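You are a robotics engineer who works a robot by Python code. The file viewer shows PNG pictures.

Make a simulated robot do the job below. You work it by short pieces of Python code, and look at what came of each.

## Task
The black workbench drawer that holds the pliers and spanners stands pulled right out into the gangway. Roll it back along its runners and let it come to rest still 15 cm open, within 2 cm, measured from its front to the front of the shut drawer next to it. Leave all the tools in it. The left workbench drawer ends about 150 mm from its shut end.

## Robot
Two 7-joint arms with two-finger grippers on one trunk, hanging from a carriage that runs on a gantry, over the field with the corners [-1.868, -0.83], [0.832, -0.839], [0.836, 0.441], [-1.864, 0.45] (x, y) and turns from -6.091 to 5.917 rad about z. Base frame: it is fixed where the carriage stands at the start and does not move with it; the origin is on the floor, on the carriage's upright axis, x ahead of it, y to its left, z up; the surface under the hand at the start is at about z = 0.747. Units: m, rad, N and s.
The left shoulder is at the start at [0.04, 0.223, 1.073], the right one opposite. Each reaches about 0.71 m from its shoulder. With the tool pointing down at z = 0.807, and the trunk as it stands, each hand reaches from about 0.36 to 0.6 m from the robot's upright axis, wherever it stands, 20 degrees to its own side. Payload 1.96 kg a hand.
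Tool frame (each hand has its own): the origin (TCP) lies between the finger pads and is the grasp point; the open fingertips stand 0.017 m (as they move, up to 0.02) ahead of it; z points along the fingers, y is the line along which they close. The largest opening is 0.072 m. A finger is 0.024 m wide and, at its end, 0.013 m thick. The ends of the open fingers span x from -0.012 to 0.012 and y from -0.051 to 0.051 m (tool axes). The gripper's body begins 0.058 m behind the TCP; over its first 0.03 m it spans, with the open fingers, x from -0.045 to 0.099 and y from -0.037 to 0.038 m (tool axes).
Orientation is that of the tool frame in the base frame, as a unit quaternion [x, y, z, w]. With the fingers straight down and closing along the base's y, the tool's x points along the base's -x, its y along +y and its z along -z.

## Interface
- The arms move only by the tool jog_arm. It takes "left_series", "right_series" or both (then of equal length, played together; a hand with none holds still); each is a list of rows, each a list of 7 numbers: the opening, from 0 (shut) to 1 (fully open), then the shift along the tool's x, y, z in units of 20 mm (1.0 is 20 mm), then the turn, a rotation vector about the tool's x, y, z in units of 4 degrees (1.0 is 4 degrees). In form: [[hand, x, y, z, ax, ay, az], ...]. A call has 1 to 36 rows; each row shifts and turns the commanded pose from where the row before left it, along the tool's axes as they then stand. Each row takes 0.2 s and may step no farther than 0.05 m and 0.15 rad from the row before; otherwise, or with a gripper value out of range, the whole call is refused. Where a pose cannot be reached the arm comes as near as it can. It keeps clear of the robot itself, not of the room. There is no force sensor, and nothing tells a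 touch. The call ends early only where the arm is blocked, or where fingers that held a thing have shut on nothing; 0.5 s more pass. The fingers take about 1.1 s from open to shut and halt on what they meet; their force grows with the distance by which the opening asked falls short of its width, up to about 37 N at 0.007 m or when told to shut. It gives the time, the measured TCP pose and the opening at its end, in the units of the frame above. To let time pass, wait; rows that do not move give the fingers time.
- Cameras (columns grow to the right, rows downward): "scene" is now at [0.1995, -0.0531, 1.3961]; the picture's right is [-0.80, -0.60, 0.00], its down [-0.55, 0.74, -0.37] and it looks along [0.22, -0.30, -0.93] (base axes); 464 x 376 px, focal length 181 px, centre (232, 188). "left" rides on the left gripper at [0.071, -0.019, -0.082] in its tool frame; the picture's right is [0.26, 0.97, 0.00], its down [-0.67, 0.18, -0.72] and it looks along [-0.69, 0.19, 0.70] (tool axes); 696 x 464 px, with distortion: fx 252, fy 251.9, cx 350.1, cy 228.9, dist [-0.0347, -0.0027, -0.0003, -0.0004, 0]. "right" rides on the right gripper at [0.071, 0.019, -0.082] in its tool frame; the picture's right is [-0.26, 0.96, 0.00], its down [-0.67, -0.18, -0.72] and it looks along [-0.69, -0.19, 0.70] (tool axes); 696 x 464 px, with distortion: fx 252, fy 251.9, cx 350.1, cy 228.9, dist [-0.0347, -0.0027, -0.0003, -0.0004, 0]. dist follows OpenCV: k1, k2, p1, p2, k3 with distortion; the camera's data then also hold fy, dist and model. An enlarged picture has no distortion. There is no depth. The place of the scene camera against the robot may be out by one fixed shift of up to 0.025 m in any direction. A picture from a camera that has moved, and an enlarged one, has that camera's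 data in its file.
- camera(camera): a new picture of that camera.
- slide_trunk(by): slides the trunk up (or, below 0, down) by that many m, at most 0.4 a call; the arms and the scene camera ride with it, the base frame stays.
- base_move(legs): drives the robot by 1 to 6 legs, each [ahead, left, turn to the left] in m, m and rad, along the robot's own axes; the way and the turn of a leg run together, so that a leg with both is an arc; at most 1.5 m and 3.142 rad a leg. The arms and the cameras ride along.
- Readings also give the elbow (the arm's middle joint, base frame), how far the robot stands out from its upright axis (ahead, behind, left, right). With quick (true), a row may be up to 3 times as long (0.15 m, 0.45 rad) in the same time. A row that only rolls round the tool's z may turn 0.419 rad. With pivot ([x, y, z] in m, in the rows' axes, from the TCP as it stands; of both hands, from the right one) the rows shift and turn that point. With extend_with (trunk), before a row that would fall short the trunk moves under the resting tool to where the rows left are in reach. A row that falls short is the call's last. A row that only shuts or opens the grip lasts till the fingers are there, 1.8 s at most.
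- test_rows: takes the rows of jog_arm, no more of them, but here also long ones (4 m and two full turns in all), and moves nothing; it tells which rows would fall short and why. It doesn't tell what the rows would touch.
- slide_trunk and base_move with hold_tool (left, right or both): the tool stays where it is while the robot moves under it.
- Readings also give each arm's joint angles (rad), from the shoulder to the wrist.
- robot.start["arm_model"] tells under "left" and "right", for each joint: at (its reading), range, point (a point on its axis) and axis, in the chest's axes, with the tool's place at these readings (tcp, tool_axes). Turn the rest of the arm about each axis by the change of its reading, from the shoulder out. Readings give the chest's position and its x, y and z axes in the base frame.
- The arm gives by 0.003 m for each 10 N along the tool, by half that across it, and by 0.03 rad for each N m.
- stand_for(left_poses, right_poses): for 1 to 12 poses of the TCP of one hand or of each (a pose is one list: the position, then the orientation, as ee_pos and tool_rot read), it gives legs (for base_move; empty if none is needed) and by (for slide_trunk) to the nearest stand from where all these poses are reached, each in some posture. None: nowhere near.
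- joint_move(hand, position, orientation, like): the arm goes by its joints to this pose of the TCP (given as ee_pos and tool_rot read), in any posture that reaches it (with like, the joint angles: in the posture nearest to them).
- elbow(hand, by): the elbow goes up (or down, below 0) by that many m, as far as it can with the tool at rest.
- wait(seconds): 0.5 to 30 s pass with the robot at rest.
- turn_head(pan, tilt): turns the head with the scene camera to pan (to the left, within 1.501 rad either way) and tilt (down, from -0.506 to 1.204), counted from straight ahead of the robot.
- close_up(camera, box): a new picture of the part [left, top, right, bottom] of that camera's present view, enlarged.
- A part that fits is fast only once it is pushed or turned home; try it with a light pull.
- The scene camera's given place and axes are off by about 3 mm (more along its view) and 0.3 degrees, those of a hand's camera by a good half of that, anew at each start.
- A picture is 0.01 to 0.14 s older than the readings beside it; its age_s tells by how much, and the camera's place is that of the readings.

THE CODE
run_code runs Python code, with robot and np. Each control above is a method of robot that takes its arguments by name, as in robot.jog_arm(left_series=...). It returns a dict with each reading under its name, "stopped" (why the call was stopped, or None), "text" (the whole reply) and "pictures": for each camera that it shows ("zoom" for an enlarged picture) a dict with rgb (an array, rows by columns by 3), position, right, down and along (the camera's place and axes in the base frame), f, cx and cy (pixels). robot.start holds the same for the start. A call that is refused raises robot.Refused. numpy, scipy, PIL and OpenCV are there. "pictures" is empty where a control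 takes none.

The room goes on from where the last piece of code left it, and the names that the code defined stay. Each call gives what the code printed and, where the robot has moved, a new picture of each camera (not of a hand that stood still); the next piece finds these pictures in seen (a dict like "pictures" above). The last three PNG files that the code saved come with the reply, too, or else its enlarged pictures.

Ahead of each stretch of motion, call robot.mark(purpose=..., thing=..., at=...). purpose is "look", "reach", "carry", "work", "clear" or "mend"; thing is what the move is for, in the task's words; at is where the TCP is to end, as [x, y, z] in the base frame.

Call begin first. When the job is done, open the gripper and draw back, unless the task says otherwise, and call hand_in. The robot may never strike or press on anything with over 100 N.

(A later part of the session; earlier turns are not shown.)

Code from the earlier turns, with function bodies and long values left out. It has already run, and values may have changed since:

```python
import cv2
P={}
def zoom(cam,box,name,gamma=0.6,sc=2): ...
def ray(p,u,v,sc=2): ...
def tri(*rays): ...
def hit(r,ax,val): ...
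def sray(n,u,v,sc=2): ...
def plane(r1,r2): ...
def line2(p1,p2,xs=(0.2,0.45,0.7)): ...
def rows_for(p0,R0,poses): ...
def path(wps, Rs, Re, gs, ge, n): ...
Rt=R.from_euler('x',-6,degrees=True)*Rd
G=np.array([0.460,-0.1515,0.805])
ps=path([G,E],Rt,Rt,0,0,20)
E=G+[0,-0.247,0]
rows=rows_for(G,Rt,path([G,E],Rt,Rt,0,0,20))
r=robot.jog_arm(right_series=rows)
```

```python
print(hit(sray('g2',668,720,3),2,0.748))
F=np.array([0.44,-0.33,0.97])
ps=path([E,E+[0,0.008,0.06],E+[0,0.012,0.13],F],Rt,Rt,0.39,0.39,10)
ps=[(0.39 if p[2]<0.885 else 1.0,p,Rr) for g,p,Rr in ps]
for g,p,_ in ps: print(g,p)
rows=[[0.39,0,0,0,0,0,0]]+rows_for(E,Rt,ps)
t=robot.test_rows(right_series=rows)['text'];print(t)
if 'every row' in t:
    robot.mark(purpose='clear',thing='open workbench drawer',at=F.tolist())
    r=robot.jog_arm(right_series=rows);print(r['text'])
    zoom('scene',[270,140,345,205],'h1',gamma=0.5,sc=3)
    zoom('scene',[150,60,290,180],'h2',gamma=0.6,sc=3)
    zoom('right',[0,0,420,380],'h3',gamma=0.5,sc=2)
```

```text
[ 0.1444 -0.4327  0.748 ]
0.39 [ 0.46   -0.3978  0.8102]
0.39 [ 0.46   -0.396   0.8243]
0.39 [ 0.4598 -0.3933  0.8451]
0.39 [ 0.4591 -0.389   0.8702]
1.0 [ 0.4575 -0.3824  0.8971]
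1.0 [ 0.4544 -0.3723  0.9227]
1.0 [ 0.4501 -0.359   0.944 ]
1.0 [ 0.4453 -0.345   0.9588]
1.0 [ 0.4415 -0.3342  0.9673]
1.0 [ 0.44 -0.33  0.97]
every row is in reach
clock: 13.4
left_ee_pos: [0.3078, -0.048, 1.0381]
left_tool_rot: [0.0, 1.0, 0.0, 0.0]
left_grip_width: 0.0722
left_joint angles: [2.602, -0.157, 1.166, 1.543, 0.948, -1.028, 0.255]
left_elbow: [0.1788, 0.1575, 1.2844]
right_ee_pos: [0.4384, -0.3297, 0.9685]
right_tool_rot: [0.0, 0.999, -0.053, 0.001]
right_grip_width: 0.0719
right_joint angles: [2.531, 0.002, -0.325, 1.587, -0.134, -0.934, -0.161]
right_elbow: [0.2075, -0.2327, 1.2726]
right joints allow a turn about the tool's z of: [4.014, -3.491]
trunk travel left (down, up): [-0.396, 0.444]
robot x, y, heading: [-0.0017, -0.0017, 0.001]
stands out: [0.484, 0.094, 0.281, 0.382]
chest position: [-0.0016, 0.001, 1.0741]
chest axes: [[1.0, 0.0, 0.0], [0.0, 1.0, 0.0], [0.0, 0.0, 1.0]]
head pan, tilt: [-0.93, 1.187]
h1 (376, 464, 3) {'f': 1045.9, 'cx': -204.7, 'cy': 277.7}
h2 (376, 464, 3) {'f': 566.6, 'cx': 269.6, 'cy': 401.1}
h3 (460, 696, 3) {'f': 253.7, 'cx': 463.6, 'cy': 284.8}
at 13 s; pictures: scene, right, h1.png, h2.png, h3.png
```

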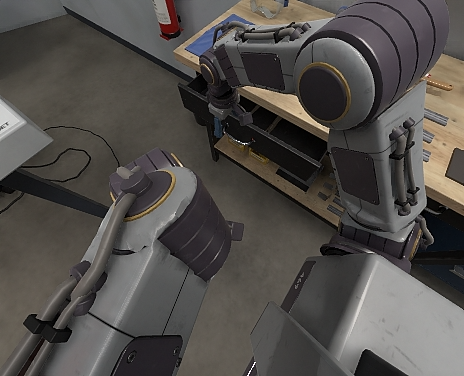

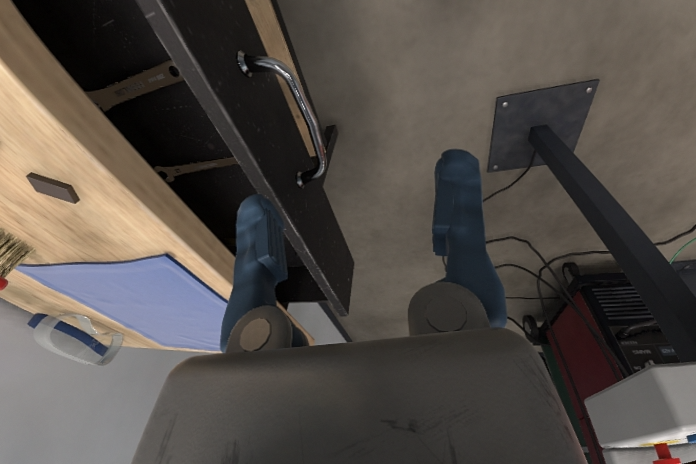

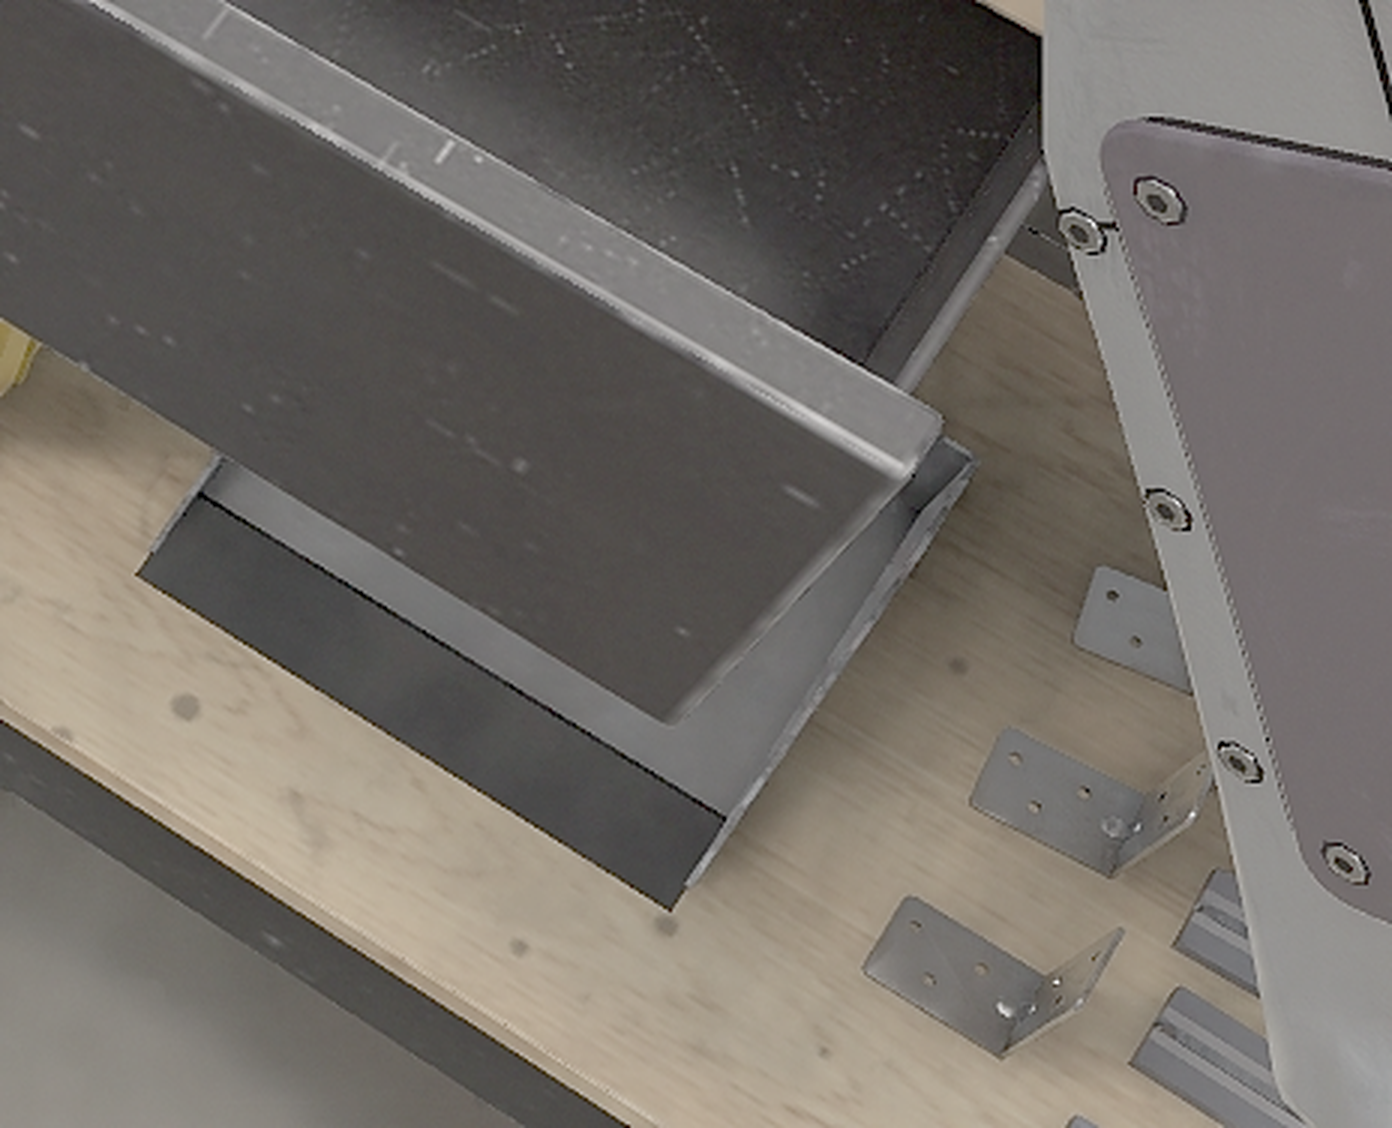

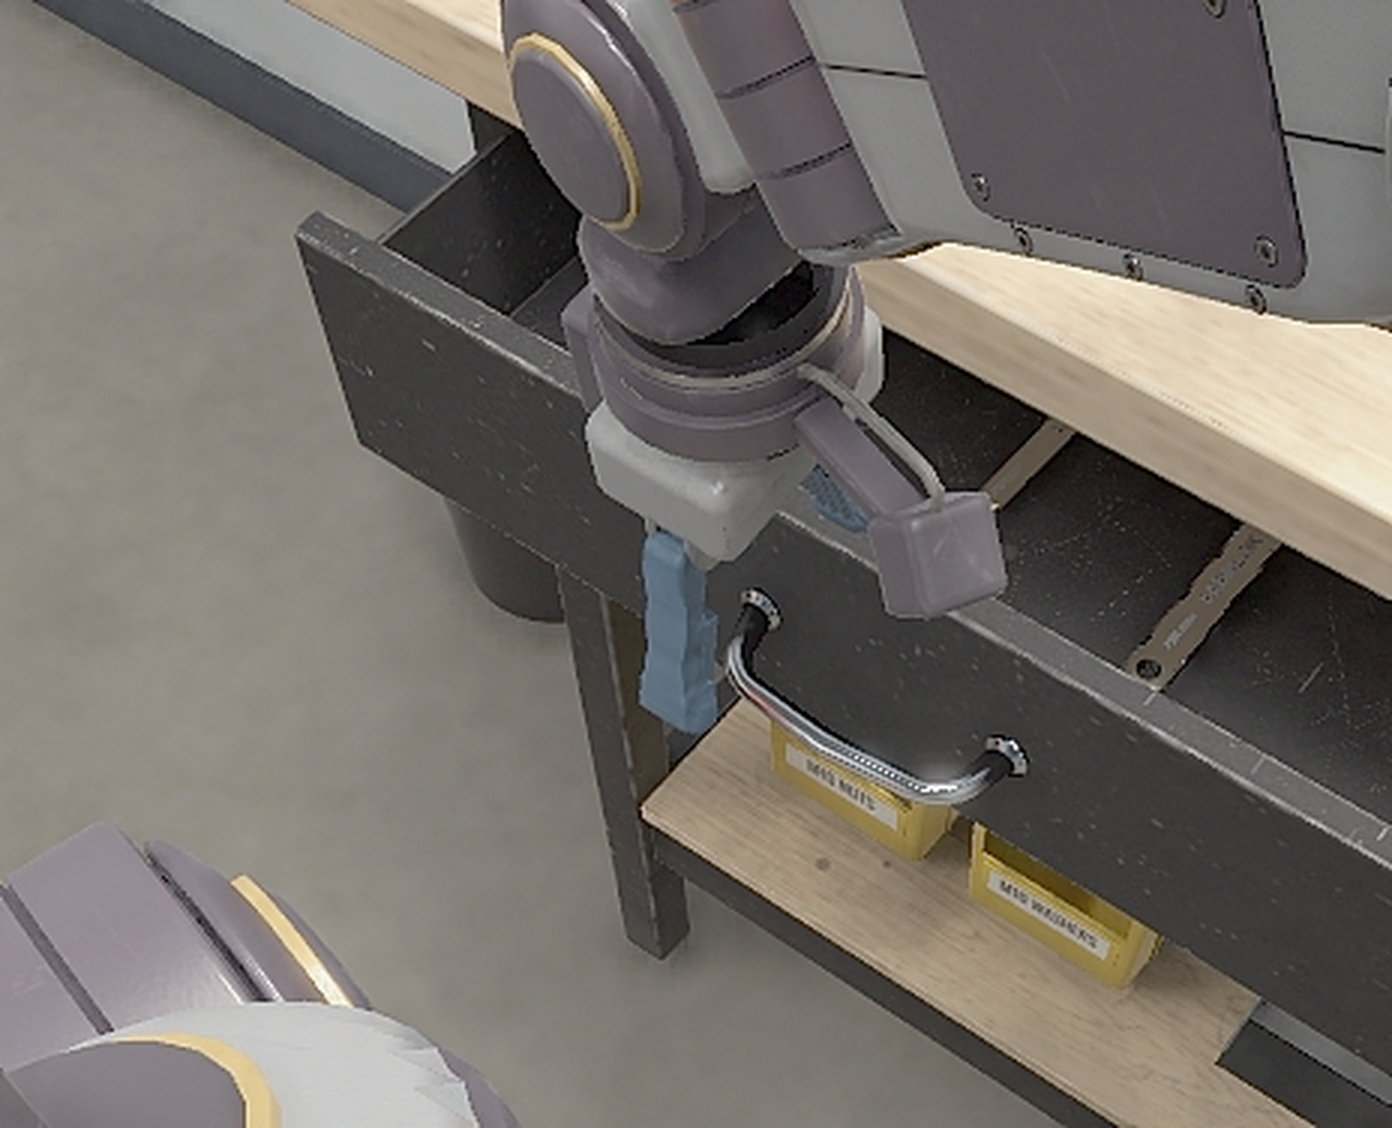

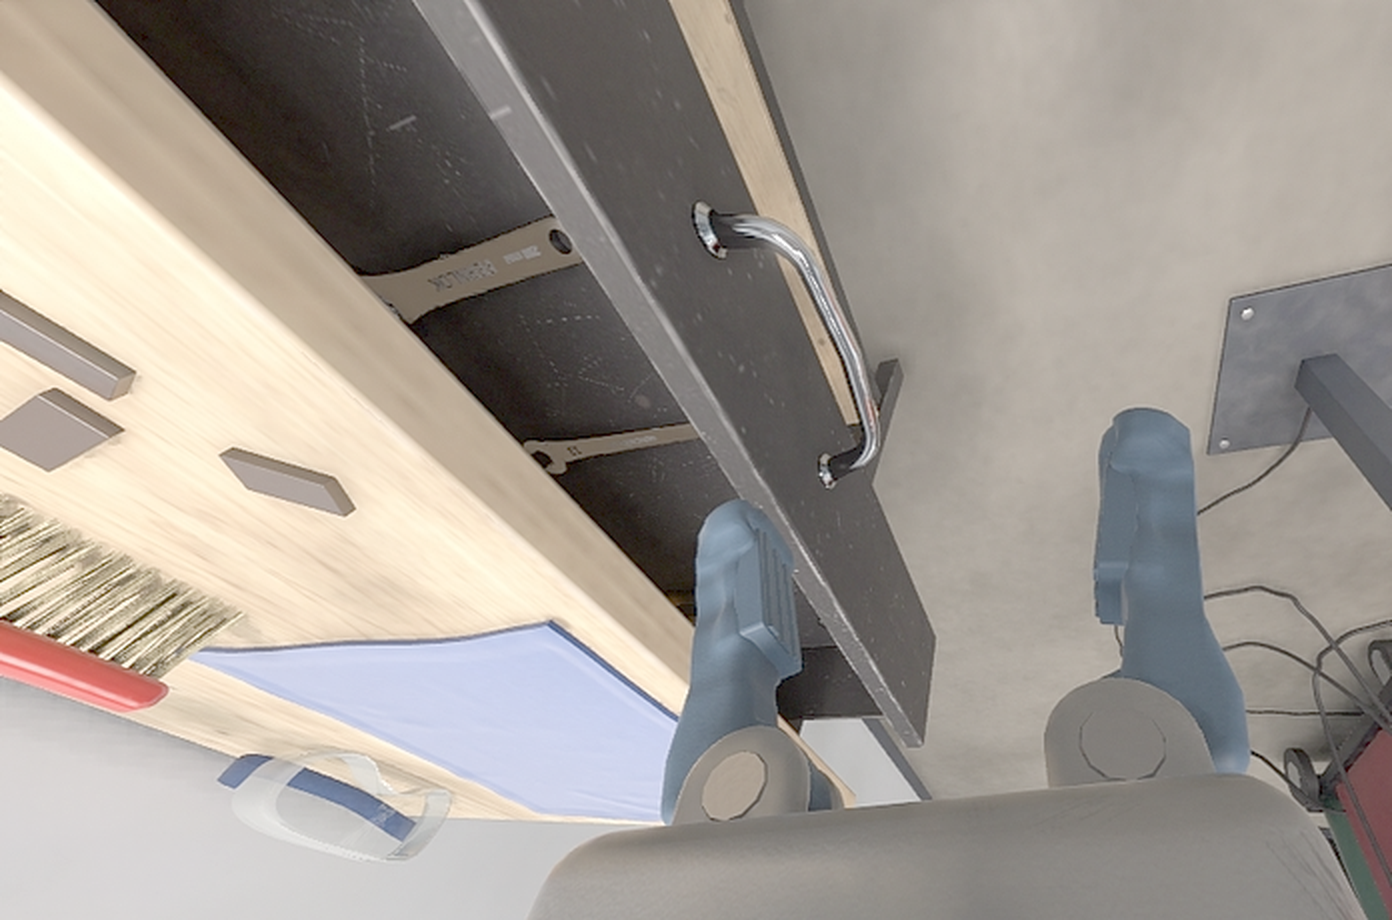

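```python
print('corner',hit(sray('h1',670,725,3),2,0.748),'shut corner',hit(sray('d1',566,605,3),2,0.748))
print('foot',tri(ray('h3',708,230),sray('h2',1007,755,3)),tri(ray('h3',826,470),sray('h2',761,608,3)),'shut foot',hit(sray('f1',361,397,3),2,0.803))
old=P['h1']['rgb'].astype(np.float32).mean(2)
robot.wait(seconds=1.0)
new=robot.close_up(camera='scene',box=[270,140,345,205])['pictures']['zoom']['rgb'].astype(np.float32).mean(2)
print(cv2.phaseCorrelate(old[20:170,100:310],new[20:170,100:310]),np.abs(old-new).mean())
```

```text
corner [ 0.1441 -0.4336  0.748 ] shut corner [ 0.1211 -0.5888  0.748 ]
foot (array([ 0.3955, -0.4338,  0.8035]), [0.0006, 0.0006]) (array([ 0.5271, -0.439 ,  0.7952]), [0.0002, 0.0002]) shut foot [-0.1314 -0.5891  0.803 ]
((0.018590772100040454, 0.022688017232184166), 0.9871541086832682) 1.1041704
at 14 s; pictures: scene, 049_zoom.png
```

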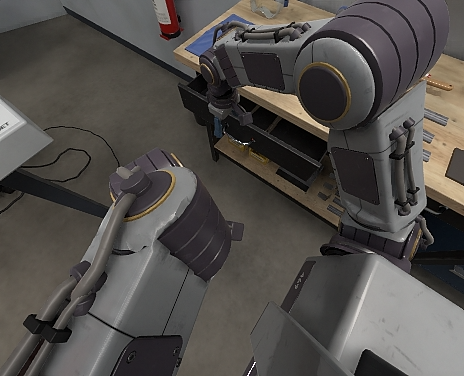

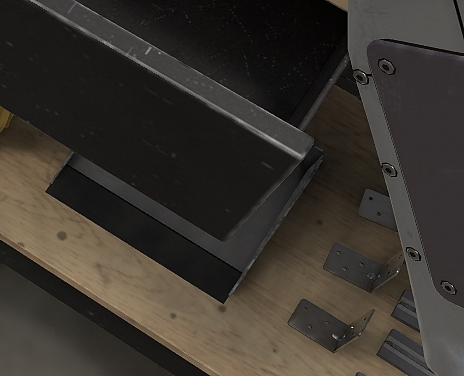

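Request:
hand_in()

```text
Handed in.
```

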